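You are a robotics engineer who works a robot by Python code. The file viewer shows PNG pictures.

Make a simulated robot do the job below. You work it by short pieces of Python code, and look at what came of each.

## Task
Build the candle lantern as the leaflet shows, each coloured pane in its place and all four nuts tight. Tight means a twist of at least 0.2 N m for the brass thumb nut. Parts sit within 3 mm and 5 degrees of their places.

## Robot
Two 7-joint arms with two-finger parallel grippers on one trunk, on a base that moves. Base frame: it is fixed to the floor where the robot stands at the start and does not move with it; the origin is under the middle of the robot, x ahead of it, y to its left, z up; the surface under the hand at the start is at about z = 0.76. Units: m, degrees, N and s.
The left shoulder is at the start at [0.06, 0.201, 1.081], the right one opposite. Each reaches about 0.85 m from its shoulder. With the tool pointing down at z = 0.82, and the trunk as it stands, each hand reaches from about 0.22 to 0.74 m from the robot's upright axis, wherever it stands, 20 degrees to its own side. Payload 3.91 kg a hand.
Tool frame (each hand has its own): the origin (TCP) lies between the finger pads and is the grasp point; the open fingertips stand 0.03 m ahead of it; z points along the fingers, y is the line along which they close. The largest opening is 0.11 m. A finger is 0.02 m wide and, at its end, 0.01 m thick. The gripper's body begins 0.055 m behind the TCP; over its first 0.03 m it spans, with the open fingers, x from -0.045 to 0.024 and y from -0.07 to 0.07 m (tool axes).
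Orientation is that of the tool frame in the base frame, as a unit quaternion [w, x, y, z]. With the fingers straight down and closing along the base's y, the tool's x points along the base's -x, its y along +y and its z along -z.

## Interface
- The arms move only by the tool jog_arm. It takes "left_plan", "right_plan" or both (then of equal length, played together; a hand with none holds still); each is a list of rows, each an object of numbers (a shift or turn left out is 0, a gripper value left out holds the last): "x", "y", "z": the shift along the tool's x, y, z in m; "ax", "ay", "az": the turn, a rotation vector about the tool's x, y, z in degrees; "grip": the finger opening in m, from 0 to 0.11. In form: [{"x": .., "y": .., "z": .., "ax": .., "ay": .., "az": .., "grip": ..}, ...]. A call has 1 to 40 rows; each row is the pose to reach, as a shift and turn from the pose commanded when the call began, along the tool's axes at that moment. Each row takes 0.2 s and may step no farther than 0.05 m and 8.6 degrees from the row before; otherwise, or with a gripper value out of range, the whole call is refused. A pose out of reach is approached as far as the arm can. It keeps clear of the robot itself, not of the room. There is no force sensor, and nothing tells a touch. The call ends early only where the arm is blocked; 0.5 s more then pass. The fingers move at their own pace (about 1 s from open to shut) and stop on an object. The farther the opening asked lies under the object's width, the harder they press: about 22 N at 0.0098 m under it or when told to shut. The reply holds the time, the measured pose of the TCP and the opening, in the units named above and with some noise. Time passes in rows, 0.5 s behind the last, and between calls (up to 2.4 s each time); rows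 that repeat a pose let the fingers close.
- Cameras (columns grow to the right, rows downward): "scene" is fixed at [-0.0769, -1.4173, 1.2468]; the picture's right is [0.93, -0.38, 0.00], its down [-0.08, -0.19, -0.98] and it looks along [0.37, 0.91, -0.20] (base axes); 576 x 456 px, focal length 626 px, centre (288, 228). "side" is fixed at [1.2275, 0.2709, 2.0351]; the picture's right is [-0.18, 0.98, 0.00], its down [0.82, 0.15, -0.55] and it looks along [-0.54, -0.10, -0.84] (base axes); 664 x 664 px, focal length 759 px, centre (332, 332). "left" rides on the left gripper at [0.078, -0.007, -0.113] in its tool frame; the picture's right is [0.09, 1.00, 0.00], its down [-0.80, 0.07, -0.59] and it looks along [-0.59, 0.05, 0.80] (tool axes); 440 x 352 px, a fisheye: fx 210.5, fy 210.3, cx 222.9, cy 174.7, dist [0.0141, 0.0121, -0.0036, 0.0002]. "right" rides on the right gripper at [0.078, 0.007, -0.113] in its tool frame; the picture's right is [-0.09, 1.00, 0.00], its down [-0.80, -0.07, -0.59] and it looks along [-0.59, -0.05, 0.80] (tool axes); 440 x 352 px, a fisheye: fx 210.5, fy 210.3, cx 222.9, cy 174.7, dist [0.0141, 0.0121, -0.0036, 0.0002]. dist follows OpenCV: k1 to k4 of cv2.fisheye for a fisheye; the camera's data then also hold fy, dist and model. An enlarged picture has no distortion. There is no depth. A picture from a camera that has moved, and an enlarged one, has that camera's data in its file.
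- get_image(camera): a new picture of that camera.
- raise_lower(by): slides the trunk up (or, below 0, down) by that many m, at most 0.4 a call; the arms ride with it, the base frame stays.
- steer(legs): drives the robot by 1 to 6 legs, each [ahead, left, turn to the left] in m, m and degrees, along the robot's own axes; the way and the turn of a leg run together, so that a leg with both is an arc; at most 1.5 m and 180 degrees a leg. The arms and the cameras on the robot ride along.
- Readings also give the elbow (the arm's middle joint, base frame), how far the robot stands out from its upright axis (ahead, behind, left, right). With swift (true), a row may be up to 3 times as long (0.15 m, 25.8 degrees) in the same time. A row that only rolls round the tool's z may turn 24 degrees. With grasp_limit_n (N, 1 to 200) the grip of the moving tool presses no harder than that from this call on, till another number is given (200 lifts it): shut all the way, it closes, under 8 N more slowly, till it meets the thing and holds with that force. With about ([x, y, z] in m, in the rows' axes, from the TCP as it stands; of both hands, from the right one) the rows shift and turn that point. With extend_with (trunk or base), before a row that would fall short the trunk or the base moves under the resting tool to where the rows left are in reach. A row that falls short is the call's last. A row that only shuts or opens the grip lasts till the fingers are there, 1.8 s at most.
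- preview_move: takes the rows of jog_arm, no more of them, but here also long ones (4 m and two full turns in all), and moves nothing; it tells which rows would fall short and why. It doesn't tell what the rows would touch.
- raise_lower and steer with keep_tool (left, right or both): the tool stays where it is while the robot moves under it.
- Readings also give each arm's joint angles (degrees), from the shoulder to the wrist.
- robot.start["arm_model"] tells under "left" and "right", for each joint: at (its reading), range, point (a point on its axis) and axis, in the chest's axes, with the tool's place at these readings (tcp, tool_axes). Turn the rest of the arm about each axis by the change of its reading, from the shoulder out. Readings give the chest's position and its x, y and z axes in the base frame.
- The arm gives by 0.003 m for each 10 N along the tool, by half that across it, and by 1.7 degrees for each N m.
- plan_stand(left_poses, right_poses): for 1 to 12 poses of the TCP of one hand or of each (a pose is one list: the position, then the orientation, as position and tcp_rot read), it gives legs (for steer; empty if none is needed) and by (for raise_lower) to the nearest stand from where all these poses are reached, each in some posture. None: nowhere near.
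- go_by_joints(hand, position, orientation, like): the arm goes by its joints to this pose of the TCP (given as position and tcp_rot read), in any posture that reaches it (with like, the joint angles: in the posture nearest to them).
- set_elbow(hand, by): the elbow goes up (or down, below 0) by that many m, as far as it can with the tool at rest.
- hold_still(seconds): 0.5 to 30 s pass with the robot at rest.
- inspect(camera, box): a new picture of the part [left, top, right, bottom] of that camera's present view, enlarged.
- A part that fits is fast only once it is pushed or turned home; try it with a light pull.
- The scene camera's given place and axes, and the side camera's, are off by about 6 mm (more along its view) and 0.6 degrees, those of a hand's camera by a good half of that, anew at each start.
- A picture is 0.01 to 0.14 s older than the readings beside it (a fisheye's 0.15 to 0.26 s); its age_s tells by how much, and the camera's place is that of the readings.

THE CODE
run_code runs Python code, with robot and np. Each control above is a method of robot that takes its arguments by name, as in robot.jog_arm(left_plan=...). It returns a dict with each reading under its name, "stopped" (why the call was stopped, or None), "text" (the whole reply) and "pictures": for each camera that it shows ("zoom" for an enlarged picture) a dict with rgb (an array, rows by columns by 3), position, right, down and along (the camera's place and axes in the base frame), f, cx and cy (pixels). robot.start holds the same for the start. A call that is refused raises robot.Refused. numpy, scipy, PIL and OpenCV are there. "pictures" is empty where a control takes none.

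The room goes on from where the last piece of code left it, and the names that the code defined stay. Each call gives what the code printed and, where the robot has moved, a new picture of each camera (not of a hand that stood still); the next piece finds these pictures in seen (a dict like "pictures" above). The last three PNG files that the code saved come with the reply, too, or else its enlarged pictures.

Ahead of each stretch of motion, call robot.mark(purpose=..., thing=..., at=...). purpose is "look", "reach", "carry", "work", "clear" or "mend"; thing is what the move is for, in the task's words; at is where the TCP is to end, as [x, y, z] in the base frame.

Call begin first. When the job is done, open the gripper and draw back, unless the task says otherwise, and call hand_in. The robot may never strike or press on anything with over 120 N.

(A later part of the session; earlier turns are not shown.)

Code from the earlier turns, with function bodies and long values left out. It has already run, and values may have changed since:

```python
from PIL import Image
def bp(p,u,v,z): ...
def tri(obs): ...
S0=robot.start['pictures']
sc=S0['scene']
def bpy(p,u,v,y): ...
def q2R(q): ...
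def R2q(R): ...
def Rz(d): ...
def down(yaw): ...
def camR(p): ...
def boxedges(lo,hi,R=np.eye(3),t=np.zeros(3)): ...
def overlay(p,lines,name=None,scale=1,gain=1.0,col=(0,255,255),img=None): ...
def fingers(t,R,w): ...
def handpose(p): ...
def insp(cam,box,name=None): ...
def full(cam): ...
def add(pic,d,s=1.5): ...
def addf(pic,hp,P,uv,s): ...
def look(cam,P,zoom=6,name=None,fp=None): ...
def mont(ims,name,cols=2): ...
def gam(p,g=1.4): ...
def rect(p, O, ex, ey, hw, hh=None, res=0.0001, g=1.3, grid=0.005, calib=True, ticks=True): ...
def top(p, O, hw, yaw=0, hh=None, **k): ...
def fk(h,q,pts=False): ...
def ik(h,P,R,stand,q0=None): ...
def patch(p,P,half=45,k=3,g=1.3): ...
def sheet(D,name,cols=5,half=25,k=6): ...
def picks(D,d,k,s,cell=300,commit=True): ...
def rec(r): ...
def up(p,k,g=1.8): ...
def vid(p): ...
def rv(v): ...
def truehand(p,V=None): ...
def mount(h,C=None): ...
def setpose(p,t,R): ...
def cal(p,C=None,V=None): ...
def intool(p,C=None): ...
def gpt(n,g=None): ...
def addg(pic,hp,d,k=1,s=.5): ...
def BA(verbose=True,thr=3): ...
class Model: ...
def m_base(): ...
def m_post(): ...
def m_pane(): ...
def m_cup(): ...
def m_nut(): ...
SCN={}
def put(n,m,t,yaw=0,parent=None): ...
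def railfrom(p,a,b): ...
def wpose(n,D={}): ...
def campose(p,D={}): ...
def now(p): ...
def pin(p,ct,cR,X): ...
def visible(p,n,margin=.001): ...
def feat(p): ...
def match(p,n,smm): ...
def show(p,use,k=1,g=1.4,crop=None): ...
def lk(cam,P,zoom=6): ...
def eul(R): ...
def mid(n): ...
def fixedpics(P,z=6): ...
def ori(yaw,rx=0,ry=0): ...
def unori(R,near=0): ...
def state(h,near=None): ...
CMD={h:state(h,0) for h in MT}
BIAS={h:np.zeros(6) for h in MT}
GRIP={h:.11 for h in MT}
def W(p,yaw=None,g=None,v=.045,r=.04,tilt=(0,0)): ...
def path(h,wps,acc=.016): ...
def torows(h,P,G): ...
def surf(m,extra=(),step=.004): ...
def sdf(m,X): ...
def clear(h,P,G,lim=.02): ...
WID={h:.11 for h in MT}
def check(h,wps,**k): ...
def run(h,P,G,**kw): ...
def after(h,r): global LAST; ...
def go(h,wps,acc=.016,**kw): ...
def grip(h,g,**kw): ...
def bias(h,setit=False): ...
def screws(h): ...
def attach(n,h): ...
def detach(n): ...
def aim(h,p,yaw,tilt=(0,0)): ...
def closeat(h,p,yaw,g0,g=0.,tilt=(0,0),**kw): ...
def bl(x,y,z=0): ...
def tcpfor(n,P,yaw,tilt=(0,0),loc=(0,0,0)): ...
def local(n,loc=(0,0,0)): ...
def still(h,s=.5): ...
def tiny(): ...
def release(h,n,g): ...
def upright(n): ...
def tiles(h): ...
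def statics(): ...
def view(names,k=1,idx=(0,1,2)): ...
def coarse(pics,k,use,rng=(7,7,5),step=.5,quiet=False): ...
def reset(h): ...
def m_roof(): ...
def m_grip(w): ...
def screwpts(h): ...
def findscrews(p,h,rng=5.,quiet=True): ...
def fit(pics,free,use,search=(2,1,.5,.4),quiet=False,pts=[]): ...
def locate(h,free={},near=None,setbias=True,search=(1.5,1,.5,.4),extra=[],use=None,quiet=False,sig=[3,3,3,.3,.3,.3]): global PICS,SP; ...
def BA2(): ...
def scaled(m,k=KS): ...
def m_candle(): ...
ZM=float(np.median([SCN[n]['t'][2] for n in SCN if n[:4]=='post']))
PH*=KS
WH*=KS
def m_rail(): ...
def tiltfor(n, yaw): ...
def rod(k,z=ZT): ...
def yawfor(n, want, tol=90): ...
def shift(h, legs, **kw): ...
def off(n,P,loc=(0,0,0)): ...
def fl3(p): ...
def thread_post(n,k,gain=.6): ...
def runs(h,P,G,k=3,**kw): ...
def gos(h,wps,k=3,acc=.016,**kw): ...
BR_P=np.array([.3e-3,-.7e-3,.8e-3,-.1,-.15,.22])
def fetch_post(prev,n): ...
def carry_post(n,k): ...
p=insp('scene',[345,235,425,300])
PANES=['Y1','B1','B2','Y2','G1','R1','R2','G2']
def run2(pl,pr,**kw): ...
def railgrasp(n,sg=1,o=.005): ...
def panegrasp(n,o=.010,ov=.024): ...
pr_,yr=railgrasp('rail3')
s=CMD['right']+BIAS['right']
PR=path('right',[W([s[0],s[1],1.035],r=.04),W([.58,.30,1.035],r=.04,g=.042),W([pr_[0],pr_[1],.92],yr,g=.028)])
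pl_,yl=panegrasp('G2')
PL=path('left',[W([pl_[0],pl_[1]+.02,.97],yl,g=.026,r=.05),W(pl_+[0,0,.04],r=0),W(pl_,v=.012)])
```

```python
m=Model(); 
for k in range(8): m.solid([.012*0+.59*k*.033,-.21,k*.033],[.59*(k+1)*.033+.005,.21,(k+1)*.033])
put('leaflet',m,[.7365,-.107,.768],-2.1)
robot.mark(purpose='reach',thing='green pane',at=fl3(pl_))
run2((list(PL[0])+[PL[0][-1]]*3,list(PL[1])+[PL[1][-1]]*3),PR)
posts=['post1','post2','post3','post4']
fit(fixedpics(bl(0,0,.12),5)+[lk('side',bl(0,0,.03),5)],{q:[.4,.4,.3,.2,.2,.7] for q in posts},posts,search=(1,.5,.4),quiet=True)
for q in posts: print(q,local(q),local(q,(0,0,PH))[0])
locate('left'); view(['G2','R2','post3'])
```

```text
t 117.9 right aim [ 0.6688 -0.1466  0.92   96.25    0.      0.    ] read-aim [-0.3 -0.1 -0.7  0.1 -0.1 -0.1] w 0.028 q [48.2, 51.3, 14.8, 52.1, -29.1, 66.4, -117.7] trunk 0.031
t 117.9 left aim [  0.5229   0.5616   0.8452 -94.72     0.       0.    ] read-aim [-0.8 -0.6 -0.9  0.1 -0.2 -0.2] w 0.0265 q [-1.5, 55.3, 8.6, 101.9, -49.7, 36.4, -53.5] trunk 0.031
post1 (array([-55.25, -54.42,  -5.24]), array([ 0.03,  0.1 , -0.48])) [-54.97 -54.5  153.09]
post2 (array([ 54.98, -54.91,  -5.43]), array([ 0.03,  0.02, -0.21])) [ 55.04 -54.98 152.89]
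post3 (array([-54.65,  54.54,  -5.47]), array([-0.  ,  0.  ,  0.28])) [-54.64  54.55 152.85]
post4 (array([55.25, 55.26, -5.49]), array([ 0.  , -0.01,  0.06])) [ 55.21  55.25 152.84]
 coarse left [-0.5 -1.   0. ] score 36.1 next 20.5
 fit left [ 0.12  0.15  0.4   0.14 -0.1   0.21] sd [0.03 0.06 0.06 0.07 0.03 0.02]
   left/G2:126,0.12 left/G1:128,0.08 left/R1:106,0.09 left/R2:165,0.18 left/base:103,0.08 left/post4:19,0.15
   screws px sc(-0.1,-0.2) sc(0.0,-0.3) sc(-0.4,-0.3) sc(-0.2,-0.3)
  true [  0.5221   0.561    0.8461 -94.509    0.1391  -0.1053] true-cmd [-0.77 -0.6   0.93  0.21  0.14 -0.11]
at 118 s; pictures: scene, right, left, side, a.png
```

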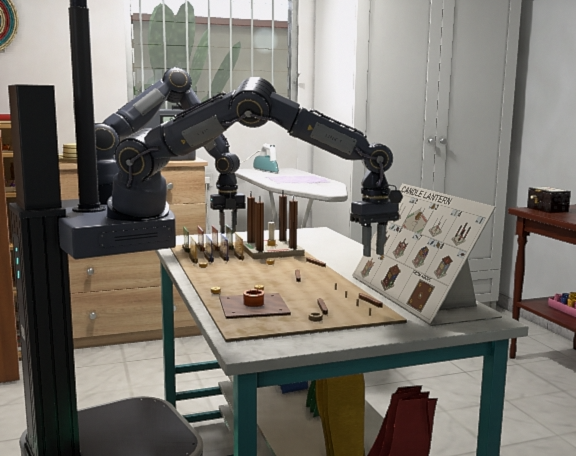

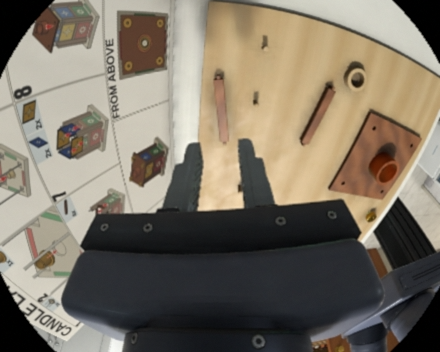

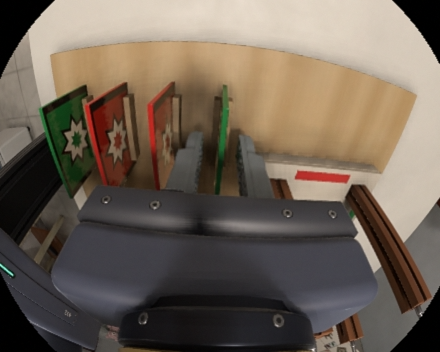

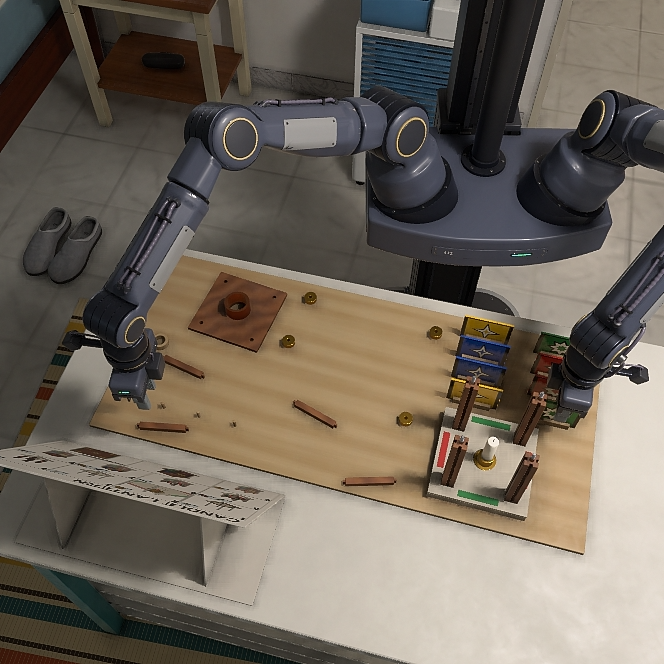

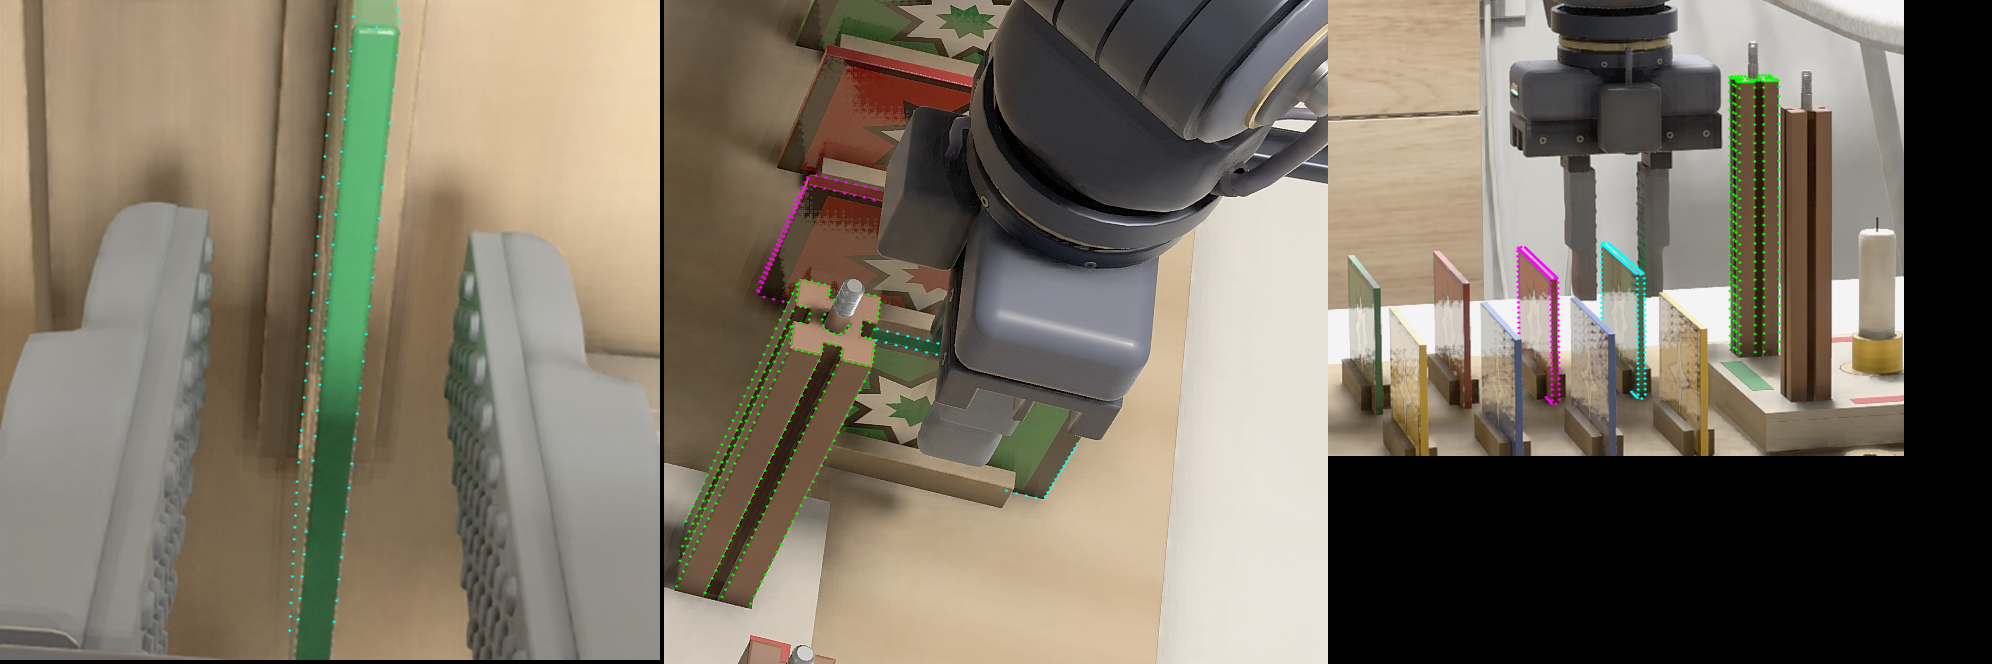

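```python
SLOT={'far':('post2','post4'),'near':('post1','post3'),'right':('post1','post2'),'left':('post3','post4')}
def slot(k):
    a,b=[wpose(q)[0]+wpose(q)[1]@[0,0,PH] for q in SLOT[k]]; u=(b-a); u[2]=0; u/=np.linalg.norm(u)
    g=[]
    for q,c,sg in zip(SLOT[k],(a,b),(1,-1)):
        R=wpose(q)[1]; ax=[R[:,0],-R[:,0],R[:,1],-R[:,1]]; g.append(c+.009*ax[int(np.argmax([sg*u@x for x in ax]))])
    u=g[1]-g[0]; u[2]=0; u/=np.linalg.norm(u); return (g[0]+g[1])/2,u
def slotoff(n,k):
    c,u=slot(k); nr=np.cross(u,[0,0,1]); t,R=wpose(n); E=[t+R@[0,s*.047,0] for s in(-1,1)]; E.sort(key=lambda e:e@u)
    o=dict(across=[float((e-c)@nr) for e in E],along=float((t-c)@u),z=[float(e[2]-c[2]) for e in E],lean=float(np.degrees(R[:,2]@nr)))
    print('  %s in %s: across %.2f %.2f along %.2f z %.2f %.2f lean %.2f'%(n,k,*np.array(o['across'])*1e3,o['along']*1e3,*np.array(o['z'])*1e3,o['lean'])); return o
def slotpose(n,k,dz,yw0):
    c,u=slot(k); v=ori(yw0)@SCN[n]['R'][:,1]; d=np.degrees(np.arctan2(u[1],u[0])-np.arctan2(v[1],v[0])); yw=yw0+(d+90)%180-90
    tl=tiltfor(n,yw); return tcpfor(n,c+[0,0,dz],yw,tl),yw,tl
def grab_pane(n,o=.010,ov=.024):
    p,yw=panegrasp(n,o,ov); e=(state('left')[:3]-p)@ori(yw)[:,1]; print('across offset',e*1000)
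    if abs(e)>.0005: closeat('left',p,yw,.014)
    else: grip('left',0.)
    locate('left',{n:[.5,.5,.2,.5,.5,.5]},quiet=True); attach(n,'left'); print('in hand',SCN[n]['t'],eul(SCN[n]['R']),WID['left'])
grab_pane('G2'); n='G2'; k='far'
p,yw,tl=slotpose(n,k,.005,-94.6); s=state('left'); zt=p[2]+.035; print(p,yw,tl)
wp=[W(s[:3]+[0,0,.03],v=.012,r=0),W([s[0],s[1],zt],r=.06),W([p[0],p[1],zt],yw,r=.008,tilt=tl),W(p,v=.008,tilt=tl)]
P,G=path('left',wp); print(len(P),clear('left',P,G)); print(robot.preview_move(left_plan=torows('left',P,G))['text']); view([n])
```

```text
across offset -0.7198227619783143
t 118.9 left aim [  0.5229   0.5616   0.8452 -94.72     0.       0.    ] read-aim [ 0.5  0.3 -0.7 -0.4 -0.1  0.1] w 0.0032 q [-1.2, 55.5, 8.8, 101.6, -49.7, 36.6, -54.3] trunk 0.031
 coarse left [0.5 1.5 0. ] score 33.8 next 24.7
  true [  0.5228   0.562    0.8447 -95.0609   0.0534   0.0684] true-cmd [-0.9  -0.24  0.51 -0.13  0.19 -0.04]
in hand [-0.01   -0.0001  0.075 ] [179.84  -0.06  89.74] 0.0032
[0.6868 0.4432 1.0253] -94.95672959408485 (np.float64(0.1592022426728332), np.float64(-0.07352631459359214))
18 G2-mat:2.7@0 G2-stG2:0.1@0 G2-base:5.2@17 G2-post2:5.0@17 G2-post4:5.1@17
every row is in reach
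at 119 s; pictures: scene, left, side, a.png
```

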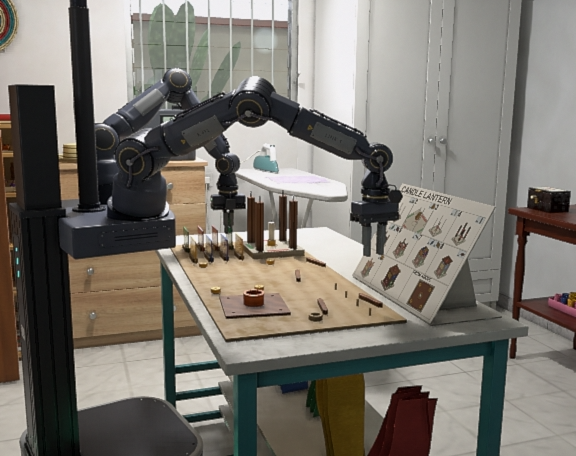

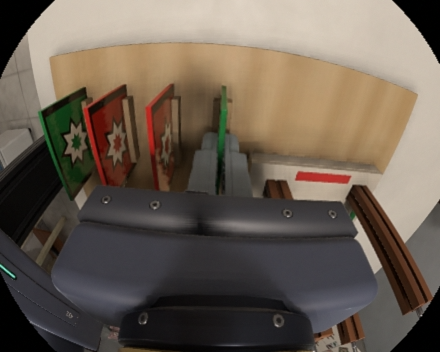

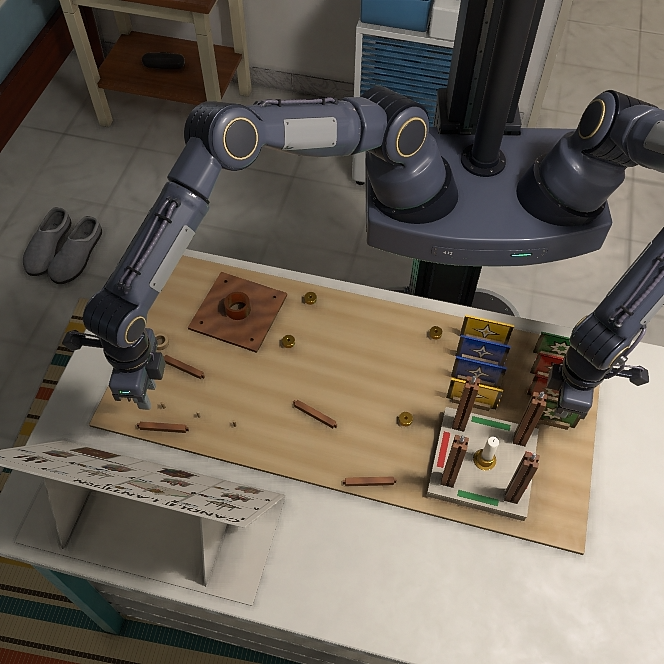

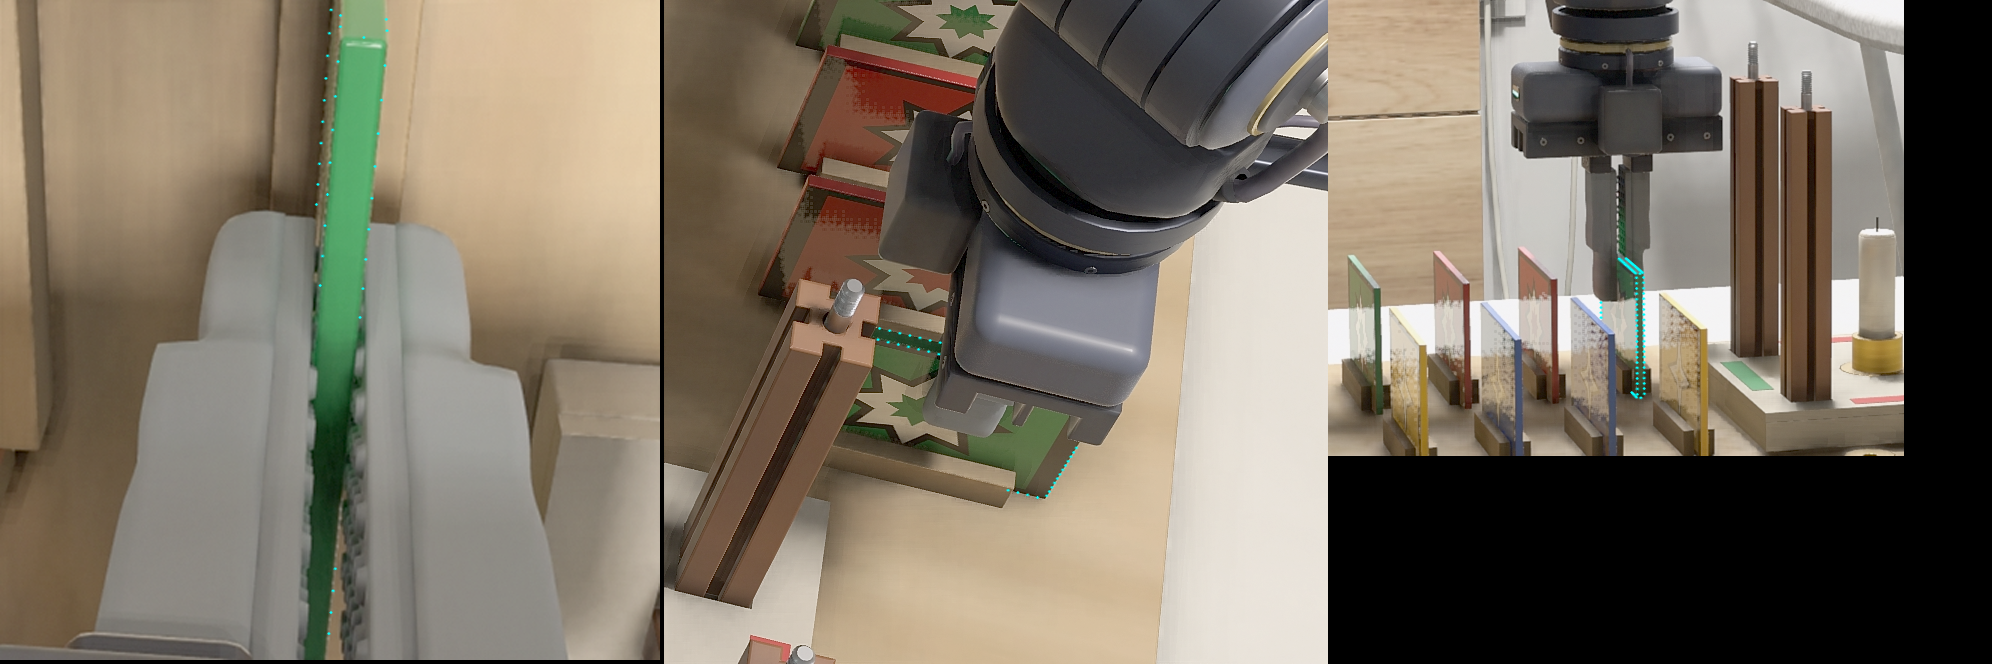

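```python
def slotlook(h,n,k,free=None,setbias=True,quiet=False,dz=0):
    c,u=slot(k); t,R=wpose(h); e=c+u*.045*np.sign(u@R[:,0])
    ex=[lk(h,e,6),lk(h,c-(e-c),6)]
    placed=[q for q in SCN if q in PLACED]
    locate(h,{n:free or [.3,.15,.3,.15,.3,.2],**{q:[.15,.15,.1,.03,.03,.2] for q in SLOT[k]}},near=c+[0,0,.012+dz],extra=ex,use=['base',n]+posts+placed,setbias=setbias,quiet=quiet)
    return slotoff(n,k)
PLACED=[]
robot.mark(purpose='carry',thing='green pane',at=fl3([p[0],p[1],.868]))
runs('left',P,G)
slotlook('left',n,k); view([n]+list(SLOT[k]),idx=(6,1,2))
```

```text
t 123.2 left aim [  0.6868   0.4432   1.0253 -94.9567   0.1592  -0.0735] read-aim [ 1.7  0.4  0.1 -0.1 -0.2  0.1] w 0.0032 q [-18.0, 65.6, 18.8, 47.4, -35.3, 80.5, -67.5] trunk 0.031
 coarse left [0.  0.  0.5] score 98.5 next 82.2
 fit left [-0.02  0.32 -0.67 -0.19 -0.05 -0.06] sd [0.04 0.05 0.06 0.01 0.01 0.02]
 fit G2 [-0.1  -0.07 -0.48 -0.04  0.09  0.43] sd [0.09 0.05 0.09 0.04 0.1  0.05]
 fit post2 [ 0.02 -0.03 -0.01 -0.   -0.    0.03] sd [0.05 0.04 0.07 0.02 0.02 0.11]
 fit post4 [ 0.09 -0.03  0.07  0.01  0.02 -0.  ] sd [0.04 0.04 0.07 0.02 0.02 0.1 ]
   left/base:769,0.06 left/G2:200,0.06 left/post2:60,0.10 side/G2:112,0.12 side/post2:243,0.03 side/post4:245,0.06 scene/G2:117,0.18 scene/post2:186,0.15 scene/post4:212,0.15 left/post1:400,0.28 left/post3:402,0.09 left/post4:375,0.05
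   screws px sc(-0.5,0.2) sc(-0.5,0.0) sc(-0.6,0.2)
  true [  0.6873   0.4437   1.0263 -95.0246  -0.0314  -0.127 ] true-cmd [-0.39  0.28  1.54 -0.2   0.   -0.09]
  G2 in far: across 0.05 0.74 along 0.25 z 6.60 6.44 lean -0.11
at 123 s; pictures: scene, left, side, a.png
```

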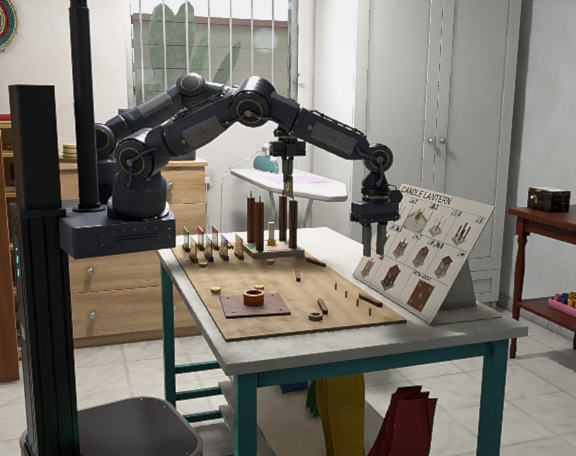

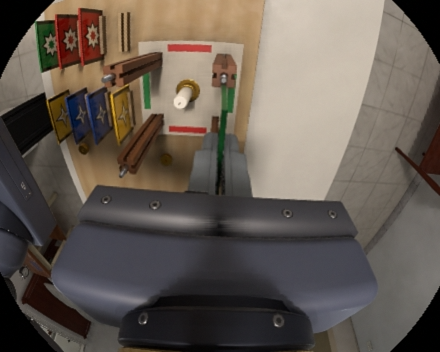

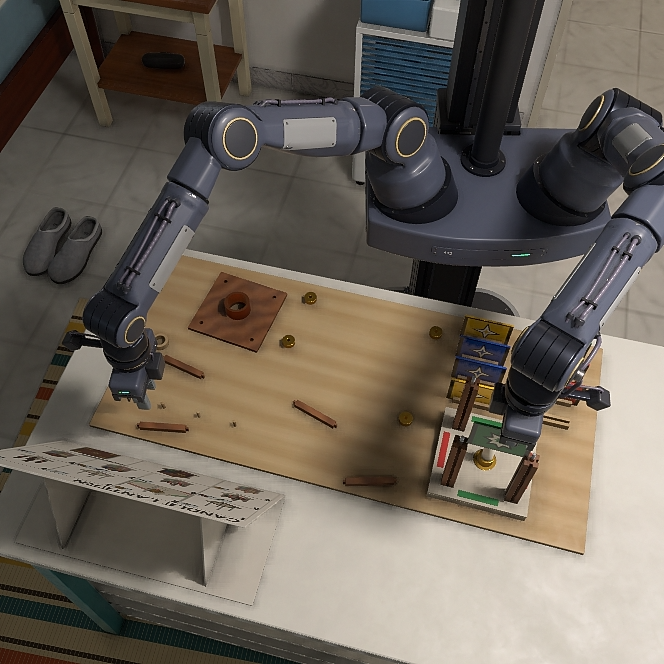

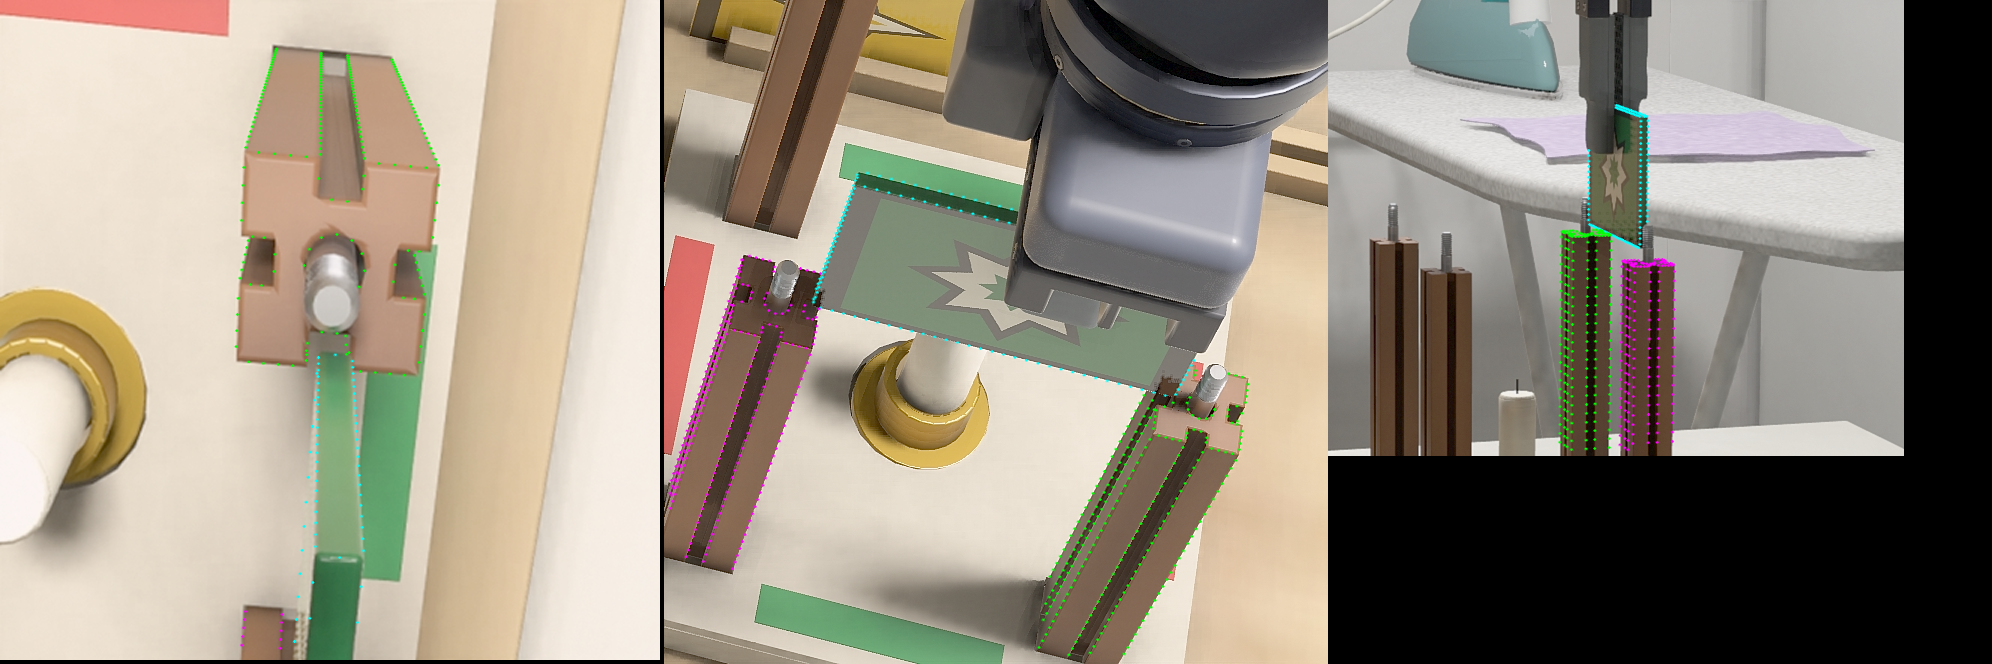

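```python
def corr(h,n,k,gain=1.):
    # command state that puts the part on the slot line at its present height
    c,u=slot(k); t,R=wpose(n); v=R[:,1]; d=np.degrees(np.arctan2(u[1],u[0])-np.arctan2(v[1],v[0])); d=((d+90)%180-90)*gain
    th=wpose(h)[0]; t2=th+Rz(d)@(t-th); e=(t+(c-t)*gain)-t2; e[2]=0
    return CMD[h]+np.r_[e,d,0,0], min((t+R@[0,s*.047,0])[2] for s in(-1,1))-c[2]
def steps(h,targets,k=2,**kw):
    # targets: (command state, rows)
    P=[];s=CMD[h]
    for e,m in targets:
        P+=[s+(e-s)*(i+1)/m for i in range(m)]; s=e
    return runs(h,P,[GRIP[h]]*len(P),k=k,**kw)
DZ=np.eye(6)[2]
s,z=corr('left',n,k); steps('left',[(s-DZ*(z-.0012),3)])
slotlook('left',n,k,free=[.1,.05,.1,.05,.1,.1],quiet=True); tiny()
```

```text
t 124.3 left aim [  0.6868   0.4435   1.0211 -94.6019  -0.0314  -0.127 ] read-aim [-0.3 -0.9 -1.6 -0.  -0.1  0.1] w 0.0032 q [-17.8, 65.8, 18.6, 48.0, -35.3, 79.8, -66.9] trunk 0.031
 coarse left [-0.5  0.   0. ] score 91.6 next 80.1
  true [  0.6866   0.4433   1.0213 -94.5714  -0.0276  -0.004 ] true-cmd [-0.63  0.09  1.76 -0.17  0.01  0.03]
  G2 in far: across -0.24 -0.47 along -0.18 z 1.44 1.28 lean 0.02
at 124 s; pictures: scene, left, side, a.png
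```

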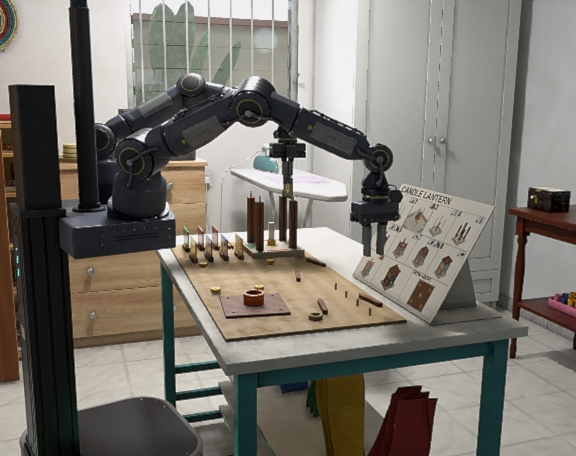

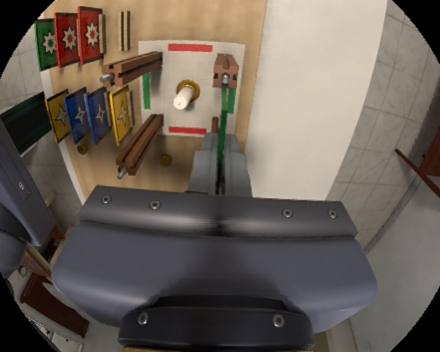

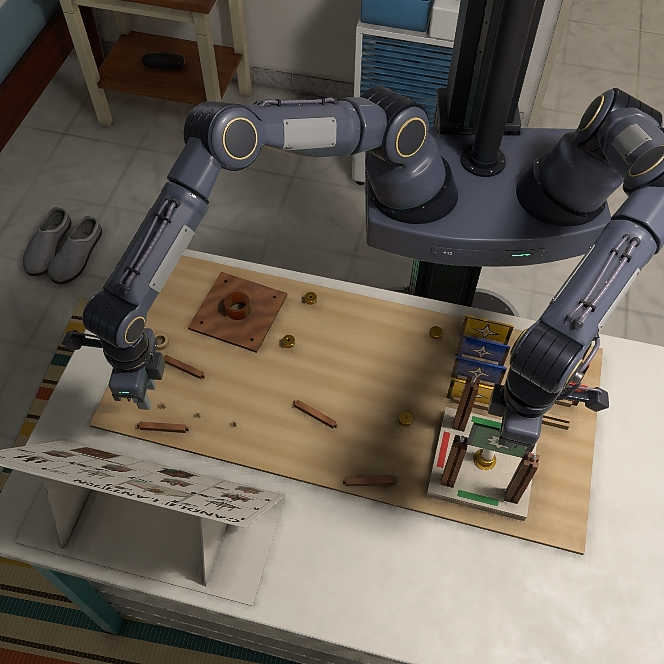

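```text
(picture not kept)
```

```python
s,z=corr('left',n,k,.8); steps('left',[(s-DZ*.0005,1),(s-DZ*(z+.0025),3)])
slotlook('left',n,k,free=[.1,.05,.3,.05,.4,.1],quiet=True,setbias=False); Image.fromarray(show(PICS[6],[n],1.5)).save('a.png')
```

```text
t 125.6 left aim [  0.6869   0.4434   1.0175 -94.682   -0.0276  -0.004 ] read-aim [ 0.4  0.4 -0.6  0.1 -0.1  0. ] w 0.0032 q [-17.7, 66.2, 18.6, 48.1, -35.3, 79.4, -66.9] trunk 0.031
 coarse left [0.  0.5 0. ] score 90.6 next 74.6
  true [  0.6873   0.4436   1.0168 -94.561   -0.0524  -0.0469] true-cmd [-0.18  0.29  1.05 -0.05 -0.02 -0.01]
  G2 in far: across 0.42 0.37 along 0.26 z -3.15 -2.99 lean -0.04
at 126 s; pictures: scene, left, side, a.png
```

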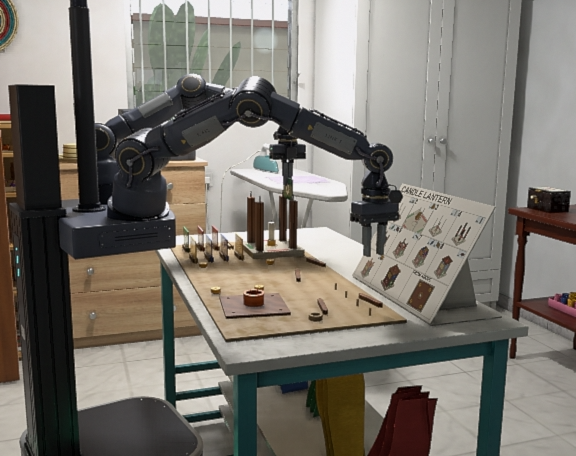

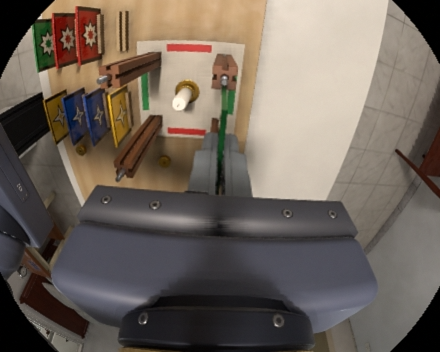

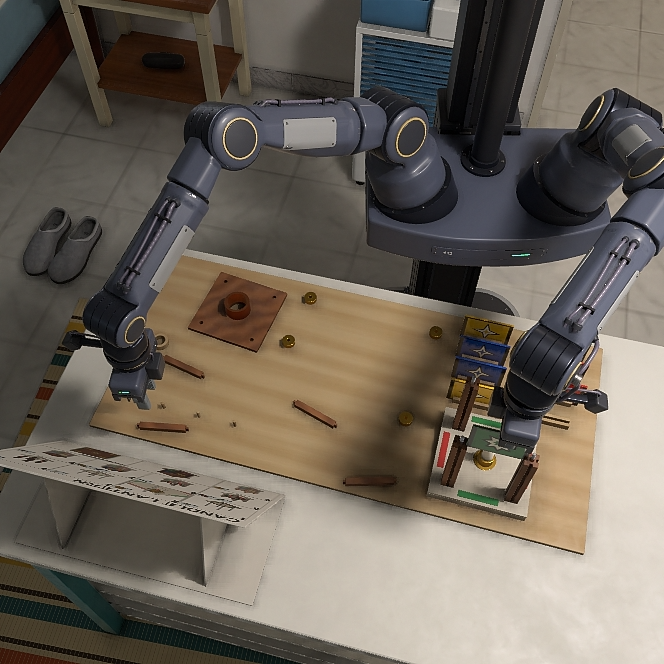

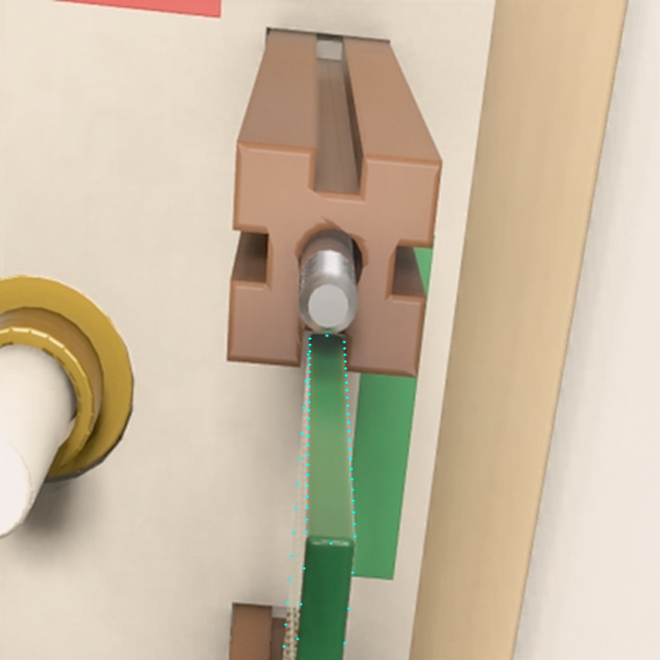

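```python
def slide(h,n,k,zl,press=.0008,v=.012):
    s,z=corr(h,n,k,.7); s=s+BIAS[h]; dz=bl(0,0,zl)[2]-press-wpose(n)[0][2]; tl=tuple(s[4:])
    P,G=path(h,[W(s[:3]+[0,0,dz+.007],s[3],v=v,r=0,tilt=tl),W(s[:3]+[0,0,dz],v=.0035,tilt=tl)]); print(len(P),clear(h,P,G,.012))
    runs(h,P,G,k=1)
    slotlook(h,n,k,free=[.3,.05,.6,.05,.5,.1],quiet=True,setbias=False,dz=zl-.13); print('  ',n,local(n))
slide('left',n,k,0); view([n]+list(SLOT[k]))
```

```text
15 G2-base:-0.2@14 G2-post2:0.1@12 G2-post4:0.3@12 hand-post2:9.0@14 hand-post4:9.2@13 hand-base:6.5@14
t 128.9 left aim [  0.6866   0.4432   0.8668 -94.706   -0.0276  -0.004 ] read-aim [ 0.9 -1.1  0.5  0.1 -0.1  0. ] w 0.0032 q [-13.4, 78.4, 16.2, 51.2, -39.6, 64.0, -64.5] trunk 0.031
 coarse left [-0.5  0.   2. ] score 41.7 next 36.1
  true [  0.687    0.4433   0.8684 -94.547   -0.0264   0.0465] true-cmd [-0.19  0.11  3.27 -0.01  0.01  0.08]
  G2 in far: across -0.09 -0.10 along -0.22 z -153.07 -152.28 lean 0.08
   G2 (array([55.3 ,  0.03,  0.24]), array([ 0.48,  0.08, -0.11]))
at 129 s; pictures: scene, left, side, a.png
```

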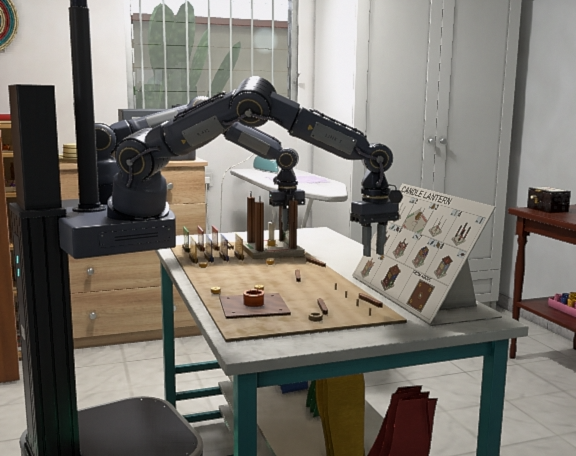

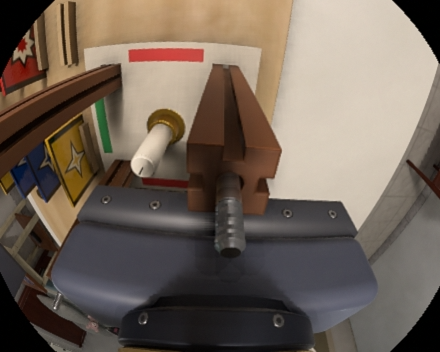

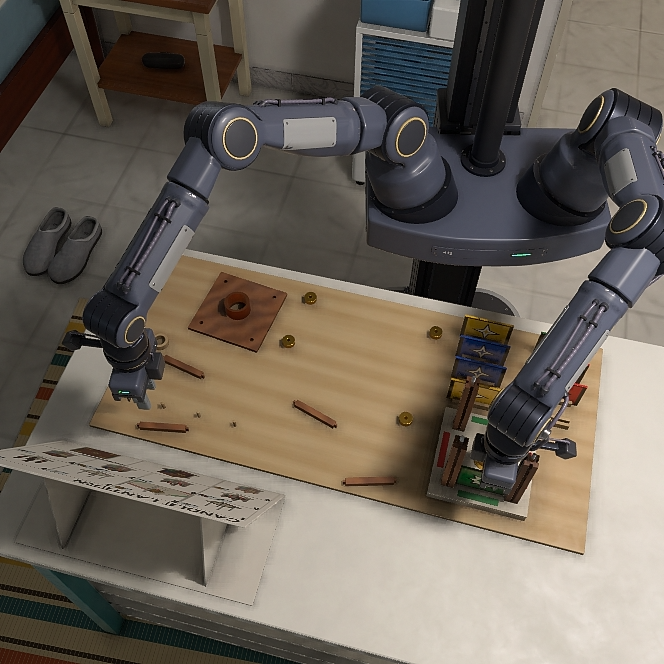

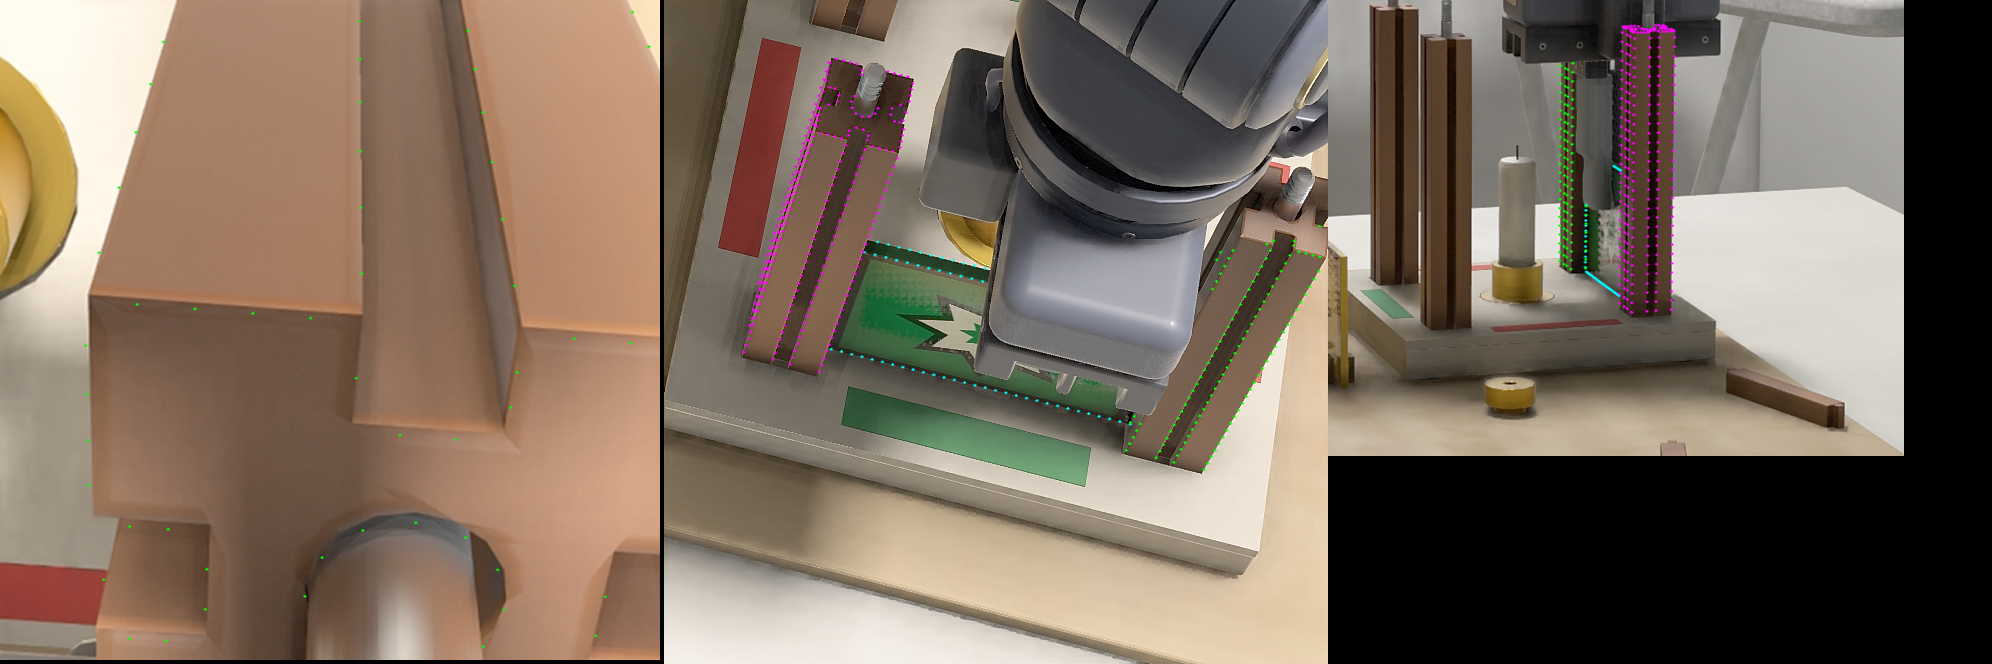

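```python
BL_P=np.array([-.8e-3,-.4e-3,.7e-3,0,.15,-.07]); BL_L=np.array([-.4e-3,.2e-3,1.4e-3,-.1,0,0])
NAME={'G':'green pane','R':'red pane','Y':'yellow pane','B':'blue pane'}
def refit(names=None,quiet=True):
    names=names or posts+PLACED
    fit(fixedpics(bl(0,0,.12),5)+[lk('side',bl(0,0,.03),5)],{q:([.4,.4,.2,.15,.15,.6] if q[:4]=='post' else [.5,.5,.5,.3,.3,.3]) for q in names},names,search=(1,.5,.4),quiet=quiet)
    print('  '+'; '.join('%s %s'%(q,np.round(local(q,(0,0,PH) if q[:4]=='post' else (0,0,0))[0],1)) for q in names))
def fetch_pane(prev,n,o=.010,ov=.024,zc=1.025):
    s=state('left'); robot.mark(purpose='clear',thing=NAME[prev[0]],at=fl3([s[0],s[1],zc]))
    release('left',prev,.024); PLACED.append(prev); upright(prev); s=CMD['left']+BL_P; BIAS['left']=BL_P.copy()
    p,yw=panegrasp(n,o,ov)
    wp=[W([s[0],s[1],.965],s[3],v=.03,r=0,tilt=tuple(s[4:]))] if s[2]<.95 else []
    wp+=[W([s[0],s[1],zc],r=.025),W([p[0],p[1],zc],yw,r=.05),W(p+[0,0,.035],r=0),W(p,v=.012)]
    P,G=path('left',wp); c=clear('left',P,G,.015); print(len(P),c); assert ':-' not in c
    robot.mark(purpose='reach',thing=NAME[n[0]],at=fl3(p))
    runs('left',P,G,k=2); locate('left',quiet=True); refit(); grab_pane(n,o,ov)
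def plan_carry(h,n,k,yw0,dz=.004,B=None,zup=.04,lift=.03):
    global PLAN
    B=BL_L if B is None else B; s=CMD[h]+B; BIAS[h]=B.copy()
    p,yw,tl=slotpose(n,k,dz,yw0); zt=p[2]+zup
    wp=[W(s[:3]+[0,0,lift],s[3],v=.012,r=0,tilt=tuple(s[4:])),W([s[0],s[1],zt],r=.05),W([p[0],p[1],zt],yw,r=.008,tilt=tl),W(p,v=.008,tilt=tl)]
    P,G=path(h,wp); c=clear(h,P,G,.015); print(len(P),c); PLAN=(P,G,p); return c
def do_carry(h,n,k,thing,zend):
    P,G,p=PLAN; robot.mark(purpose='carry',thing=thing,at=fl3([p[0],p[1],zend])); runs(h,P,G); return slotlook(h,n,k,quiet=True)
fetch_pane('G2','R2'); n,k='R2','right'; plan_carry('left',n,k,-4.6); print(robot.preview_move(left_plan=torows('left',*PLAN[:2]))['text']); tiny()
```

```text
t 129.7 left aim [  0.6866   0.4432   0.8668 -94.706   -0.0276  -0.004 ] read-aim [ 0.5 -1.1 -0.6  0.1 -0.1  0. ] w 0.0244 q [-13.4, 78.5, 16.2, 51.1, -39.5, 64.0, -64.6] trunk 0.031
18 hand-base:7.9@0 hand-post2:8.1@0 hand-post4:10.1@0 hand-G2:9.6@0 hand-R2:10.0@17
t 134.1 left aim [  0.4751   0.5655   0.8452 -94.68     0.       0.    ] read-aim [ 0.9  0.4 -0.8  0.1 -0.2  0. ] w 0.0244 q [-2.2, 52.1, 5.9, 111.9, -55.4, 30.3, -46.4] trunk 0.031
 coarse left [0.  1.  0.5] score 32.9 next 22.8
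  true [  0.4752   0.5654   0.8447 -94.5511   0.1024  -0.0245] true-cmd [-0.72 -0.47  0.22  0.13  0.25 -0.09]
  post1 [-55.  -54.4 153. ]; post2 [ 55.3 -54.8 152.9]; post3 [-54.6  54.5 152.8]; post4 [ 55.2  55.4 152.8]; G2 [55.4 -0.   0.2]
across offset 0.08770119610569027
t 135.1 left aim [  0.4752   0.5654   0.8447 -94.5511   0.1024  -0.0245] read-aim [ 0.3  0.2 -0.7 -0.1 -0.3  0.2] w 0.0033 q [-2.2, 52.2, 5.9, 111.9, -55.4, 30.2, -46.3] trunk 0.031
 coarse left [0.5 1.5 0.5] score 30.6 next 19.9
  true [  0.4748   0.5658   0.8441 -94.5573   0.0419   0.0769] true-cmd [-1.13 -0.12 -0.38  0.12  0.19  0.01]
in hand [-0.0102  0.      0.0746] [-179.94    0.03   89.93] 0.0033
25 R2-mat:4.4@0 R2-stR2:0.2@0 R2-base:5.1@24 R2-post1:4.0@24 R2-post2:4.1@24
every row is in reach
at 135 s; pictures: scene, left, side, a.png
```

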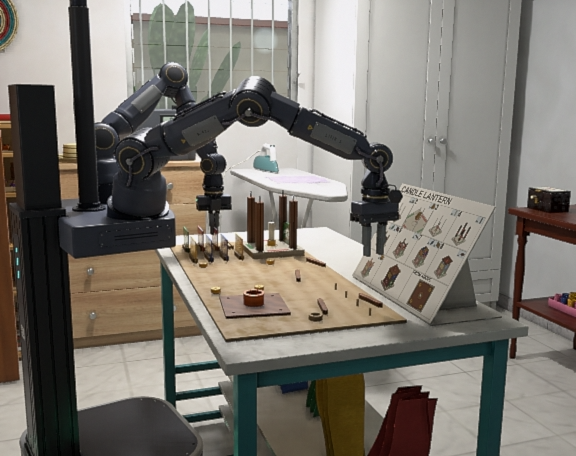

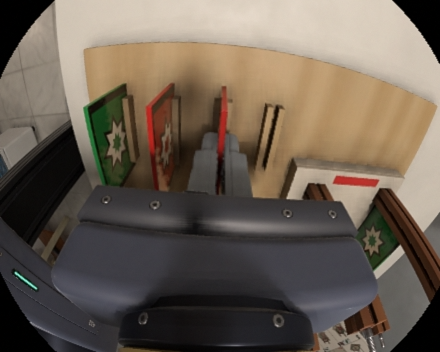

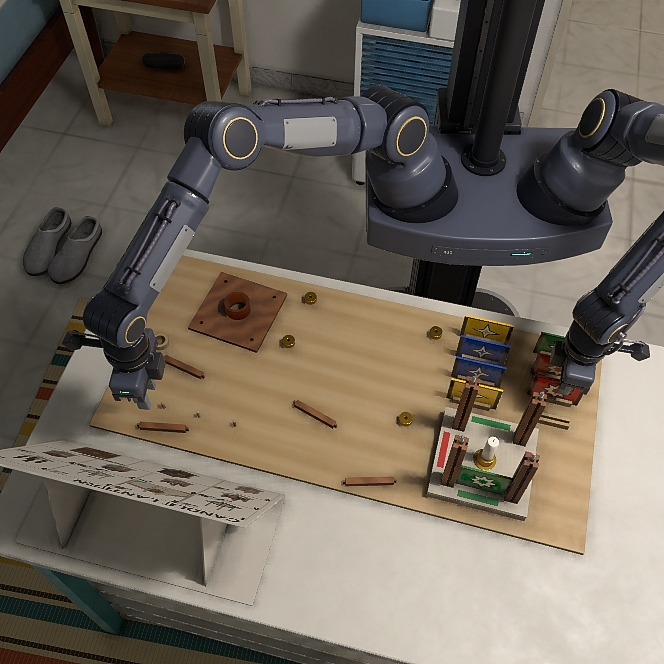

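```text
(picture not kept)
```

```python
def enter(h,n,k,depth=.0025):
    o=slotoff(n,k)
    if max(np.abs(o['across']))>.0004 or abs(o['along'])>.0006:
        s,z=corr(h,n,k,.8); steps(h,[(s-DZ*(z-.0012),3)]); o=slotlook(h,n,k,free=[.1,.05,.1,.05,.1,.1],quiet=True)
        if max(np.abs(o['across']))>.0009 or abs(o['along'])>.001: print('still off'); return False
    s,z=corr(h,n,k,.7); steps(h,[(s-DZ*max(z-.001,.0003),2),(s-DZ*(z+depth),3)])
    o=slotlook(h,n,k,free=[.1,.05,.3,.05,.4,.1],quiet=True,setbias=False)
    return max(o['z'])<-.0012
do_carry('left',n,k,'red pane',.868); ok=enter('left',n,k); print(ok); view([n]+list(SLOT[k]),idx=(6,1,2))
```

```text
t 140.8 left aim [ 0.6165  0.3841  1.0239 -4.7385 -0.0332 -0.0552] read-aim [-0.7 -0.3 -1.9 -0.1 -0.2 -0.4] w 0.0033 q [-29.9, 57.3, 5.3, 66.5, -22.7, 68.8, 29.4] trunk 0.031
  true [ 0.6154  0.384   1.0227 -4.7088 -0.2204 -0.2121] true-cmd [-1.44  0.01  0.25 -0.07 -0.19 -0.16]
  R2 in right: across 0.48 0.76 along -0.94 z 3.19 3.69 lean -0.23
  R2 in right: across 0.48 0.76 along -0.94 z 3.19 3.69 lean -0.23
t 141.9 left aim [ 0.6162  0.3844  1.0208 -4.5729 -0.2204 -0.2121] read-aim [ 0.3 -0.5  0.  -0.2 -0.  -0.2] w 0.0033 q [-29.8, 57.4, 5.3, 66.6, -22.7, 68.6, 29.3] trunk 0.031
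 coarse left [-0.5  0.  -0.5] score 92.1 next 85.6
  true [ 0.6159  0.3849  1.021  -4.7078 -0.2426 -0.1853] true-cmd [-1.79  0.51  0.46 -0.21 -0.21 -0.13]
  R2 in right: across -0.41 -0.19 along -0.64 z 1.45 1.89 lean -0.25
t 143.4 left aim [ 0.6163  0.3846  1.017  -4.6145 -0.2426 -0.1853] read-aim [ 1.4  0.4 -1.5  0.4  0.  -0. ] w 0.0033 q [-29.8, 57.9, 5.1, 66.4, -22.6, 68.3, 29.8] trunk 0.031
  true [ 0.6169  0.3839  1.0172 -4.2634 -0.281  -0.1479] true-cmd [-1.13 -0.21  0.61  0.15 -0.25 -0.09]
  R2 in right: across 0.56 0.24 along 0.48 z -2.36 -1.96 lean -0.30
True
at 143 s; pictures: scene, left, side, a.png
```

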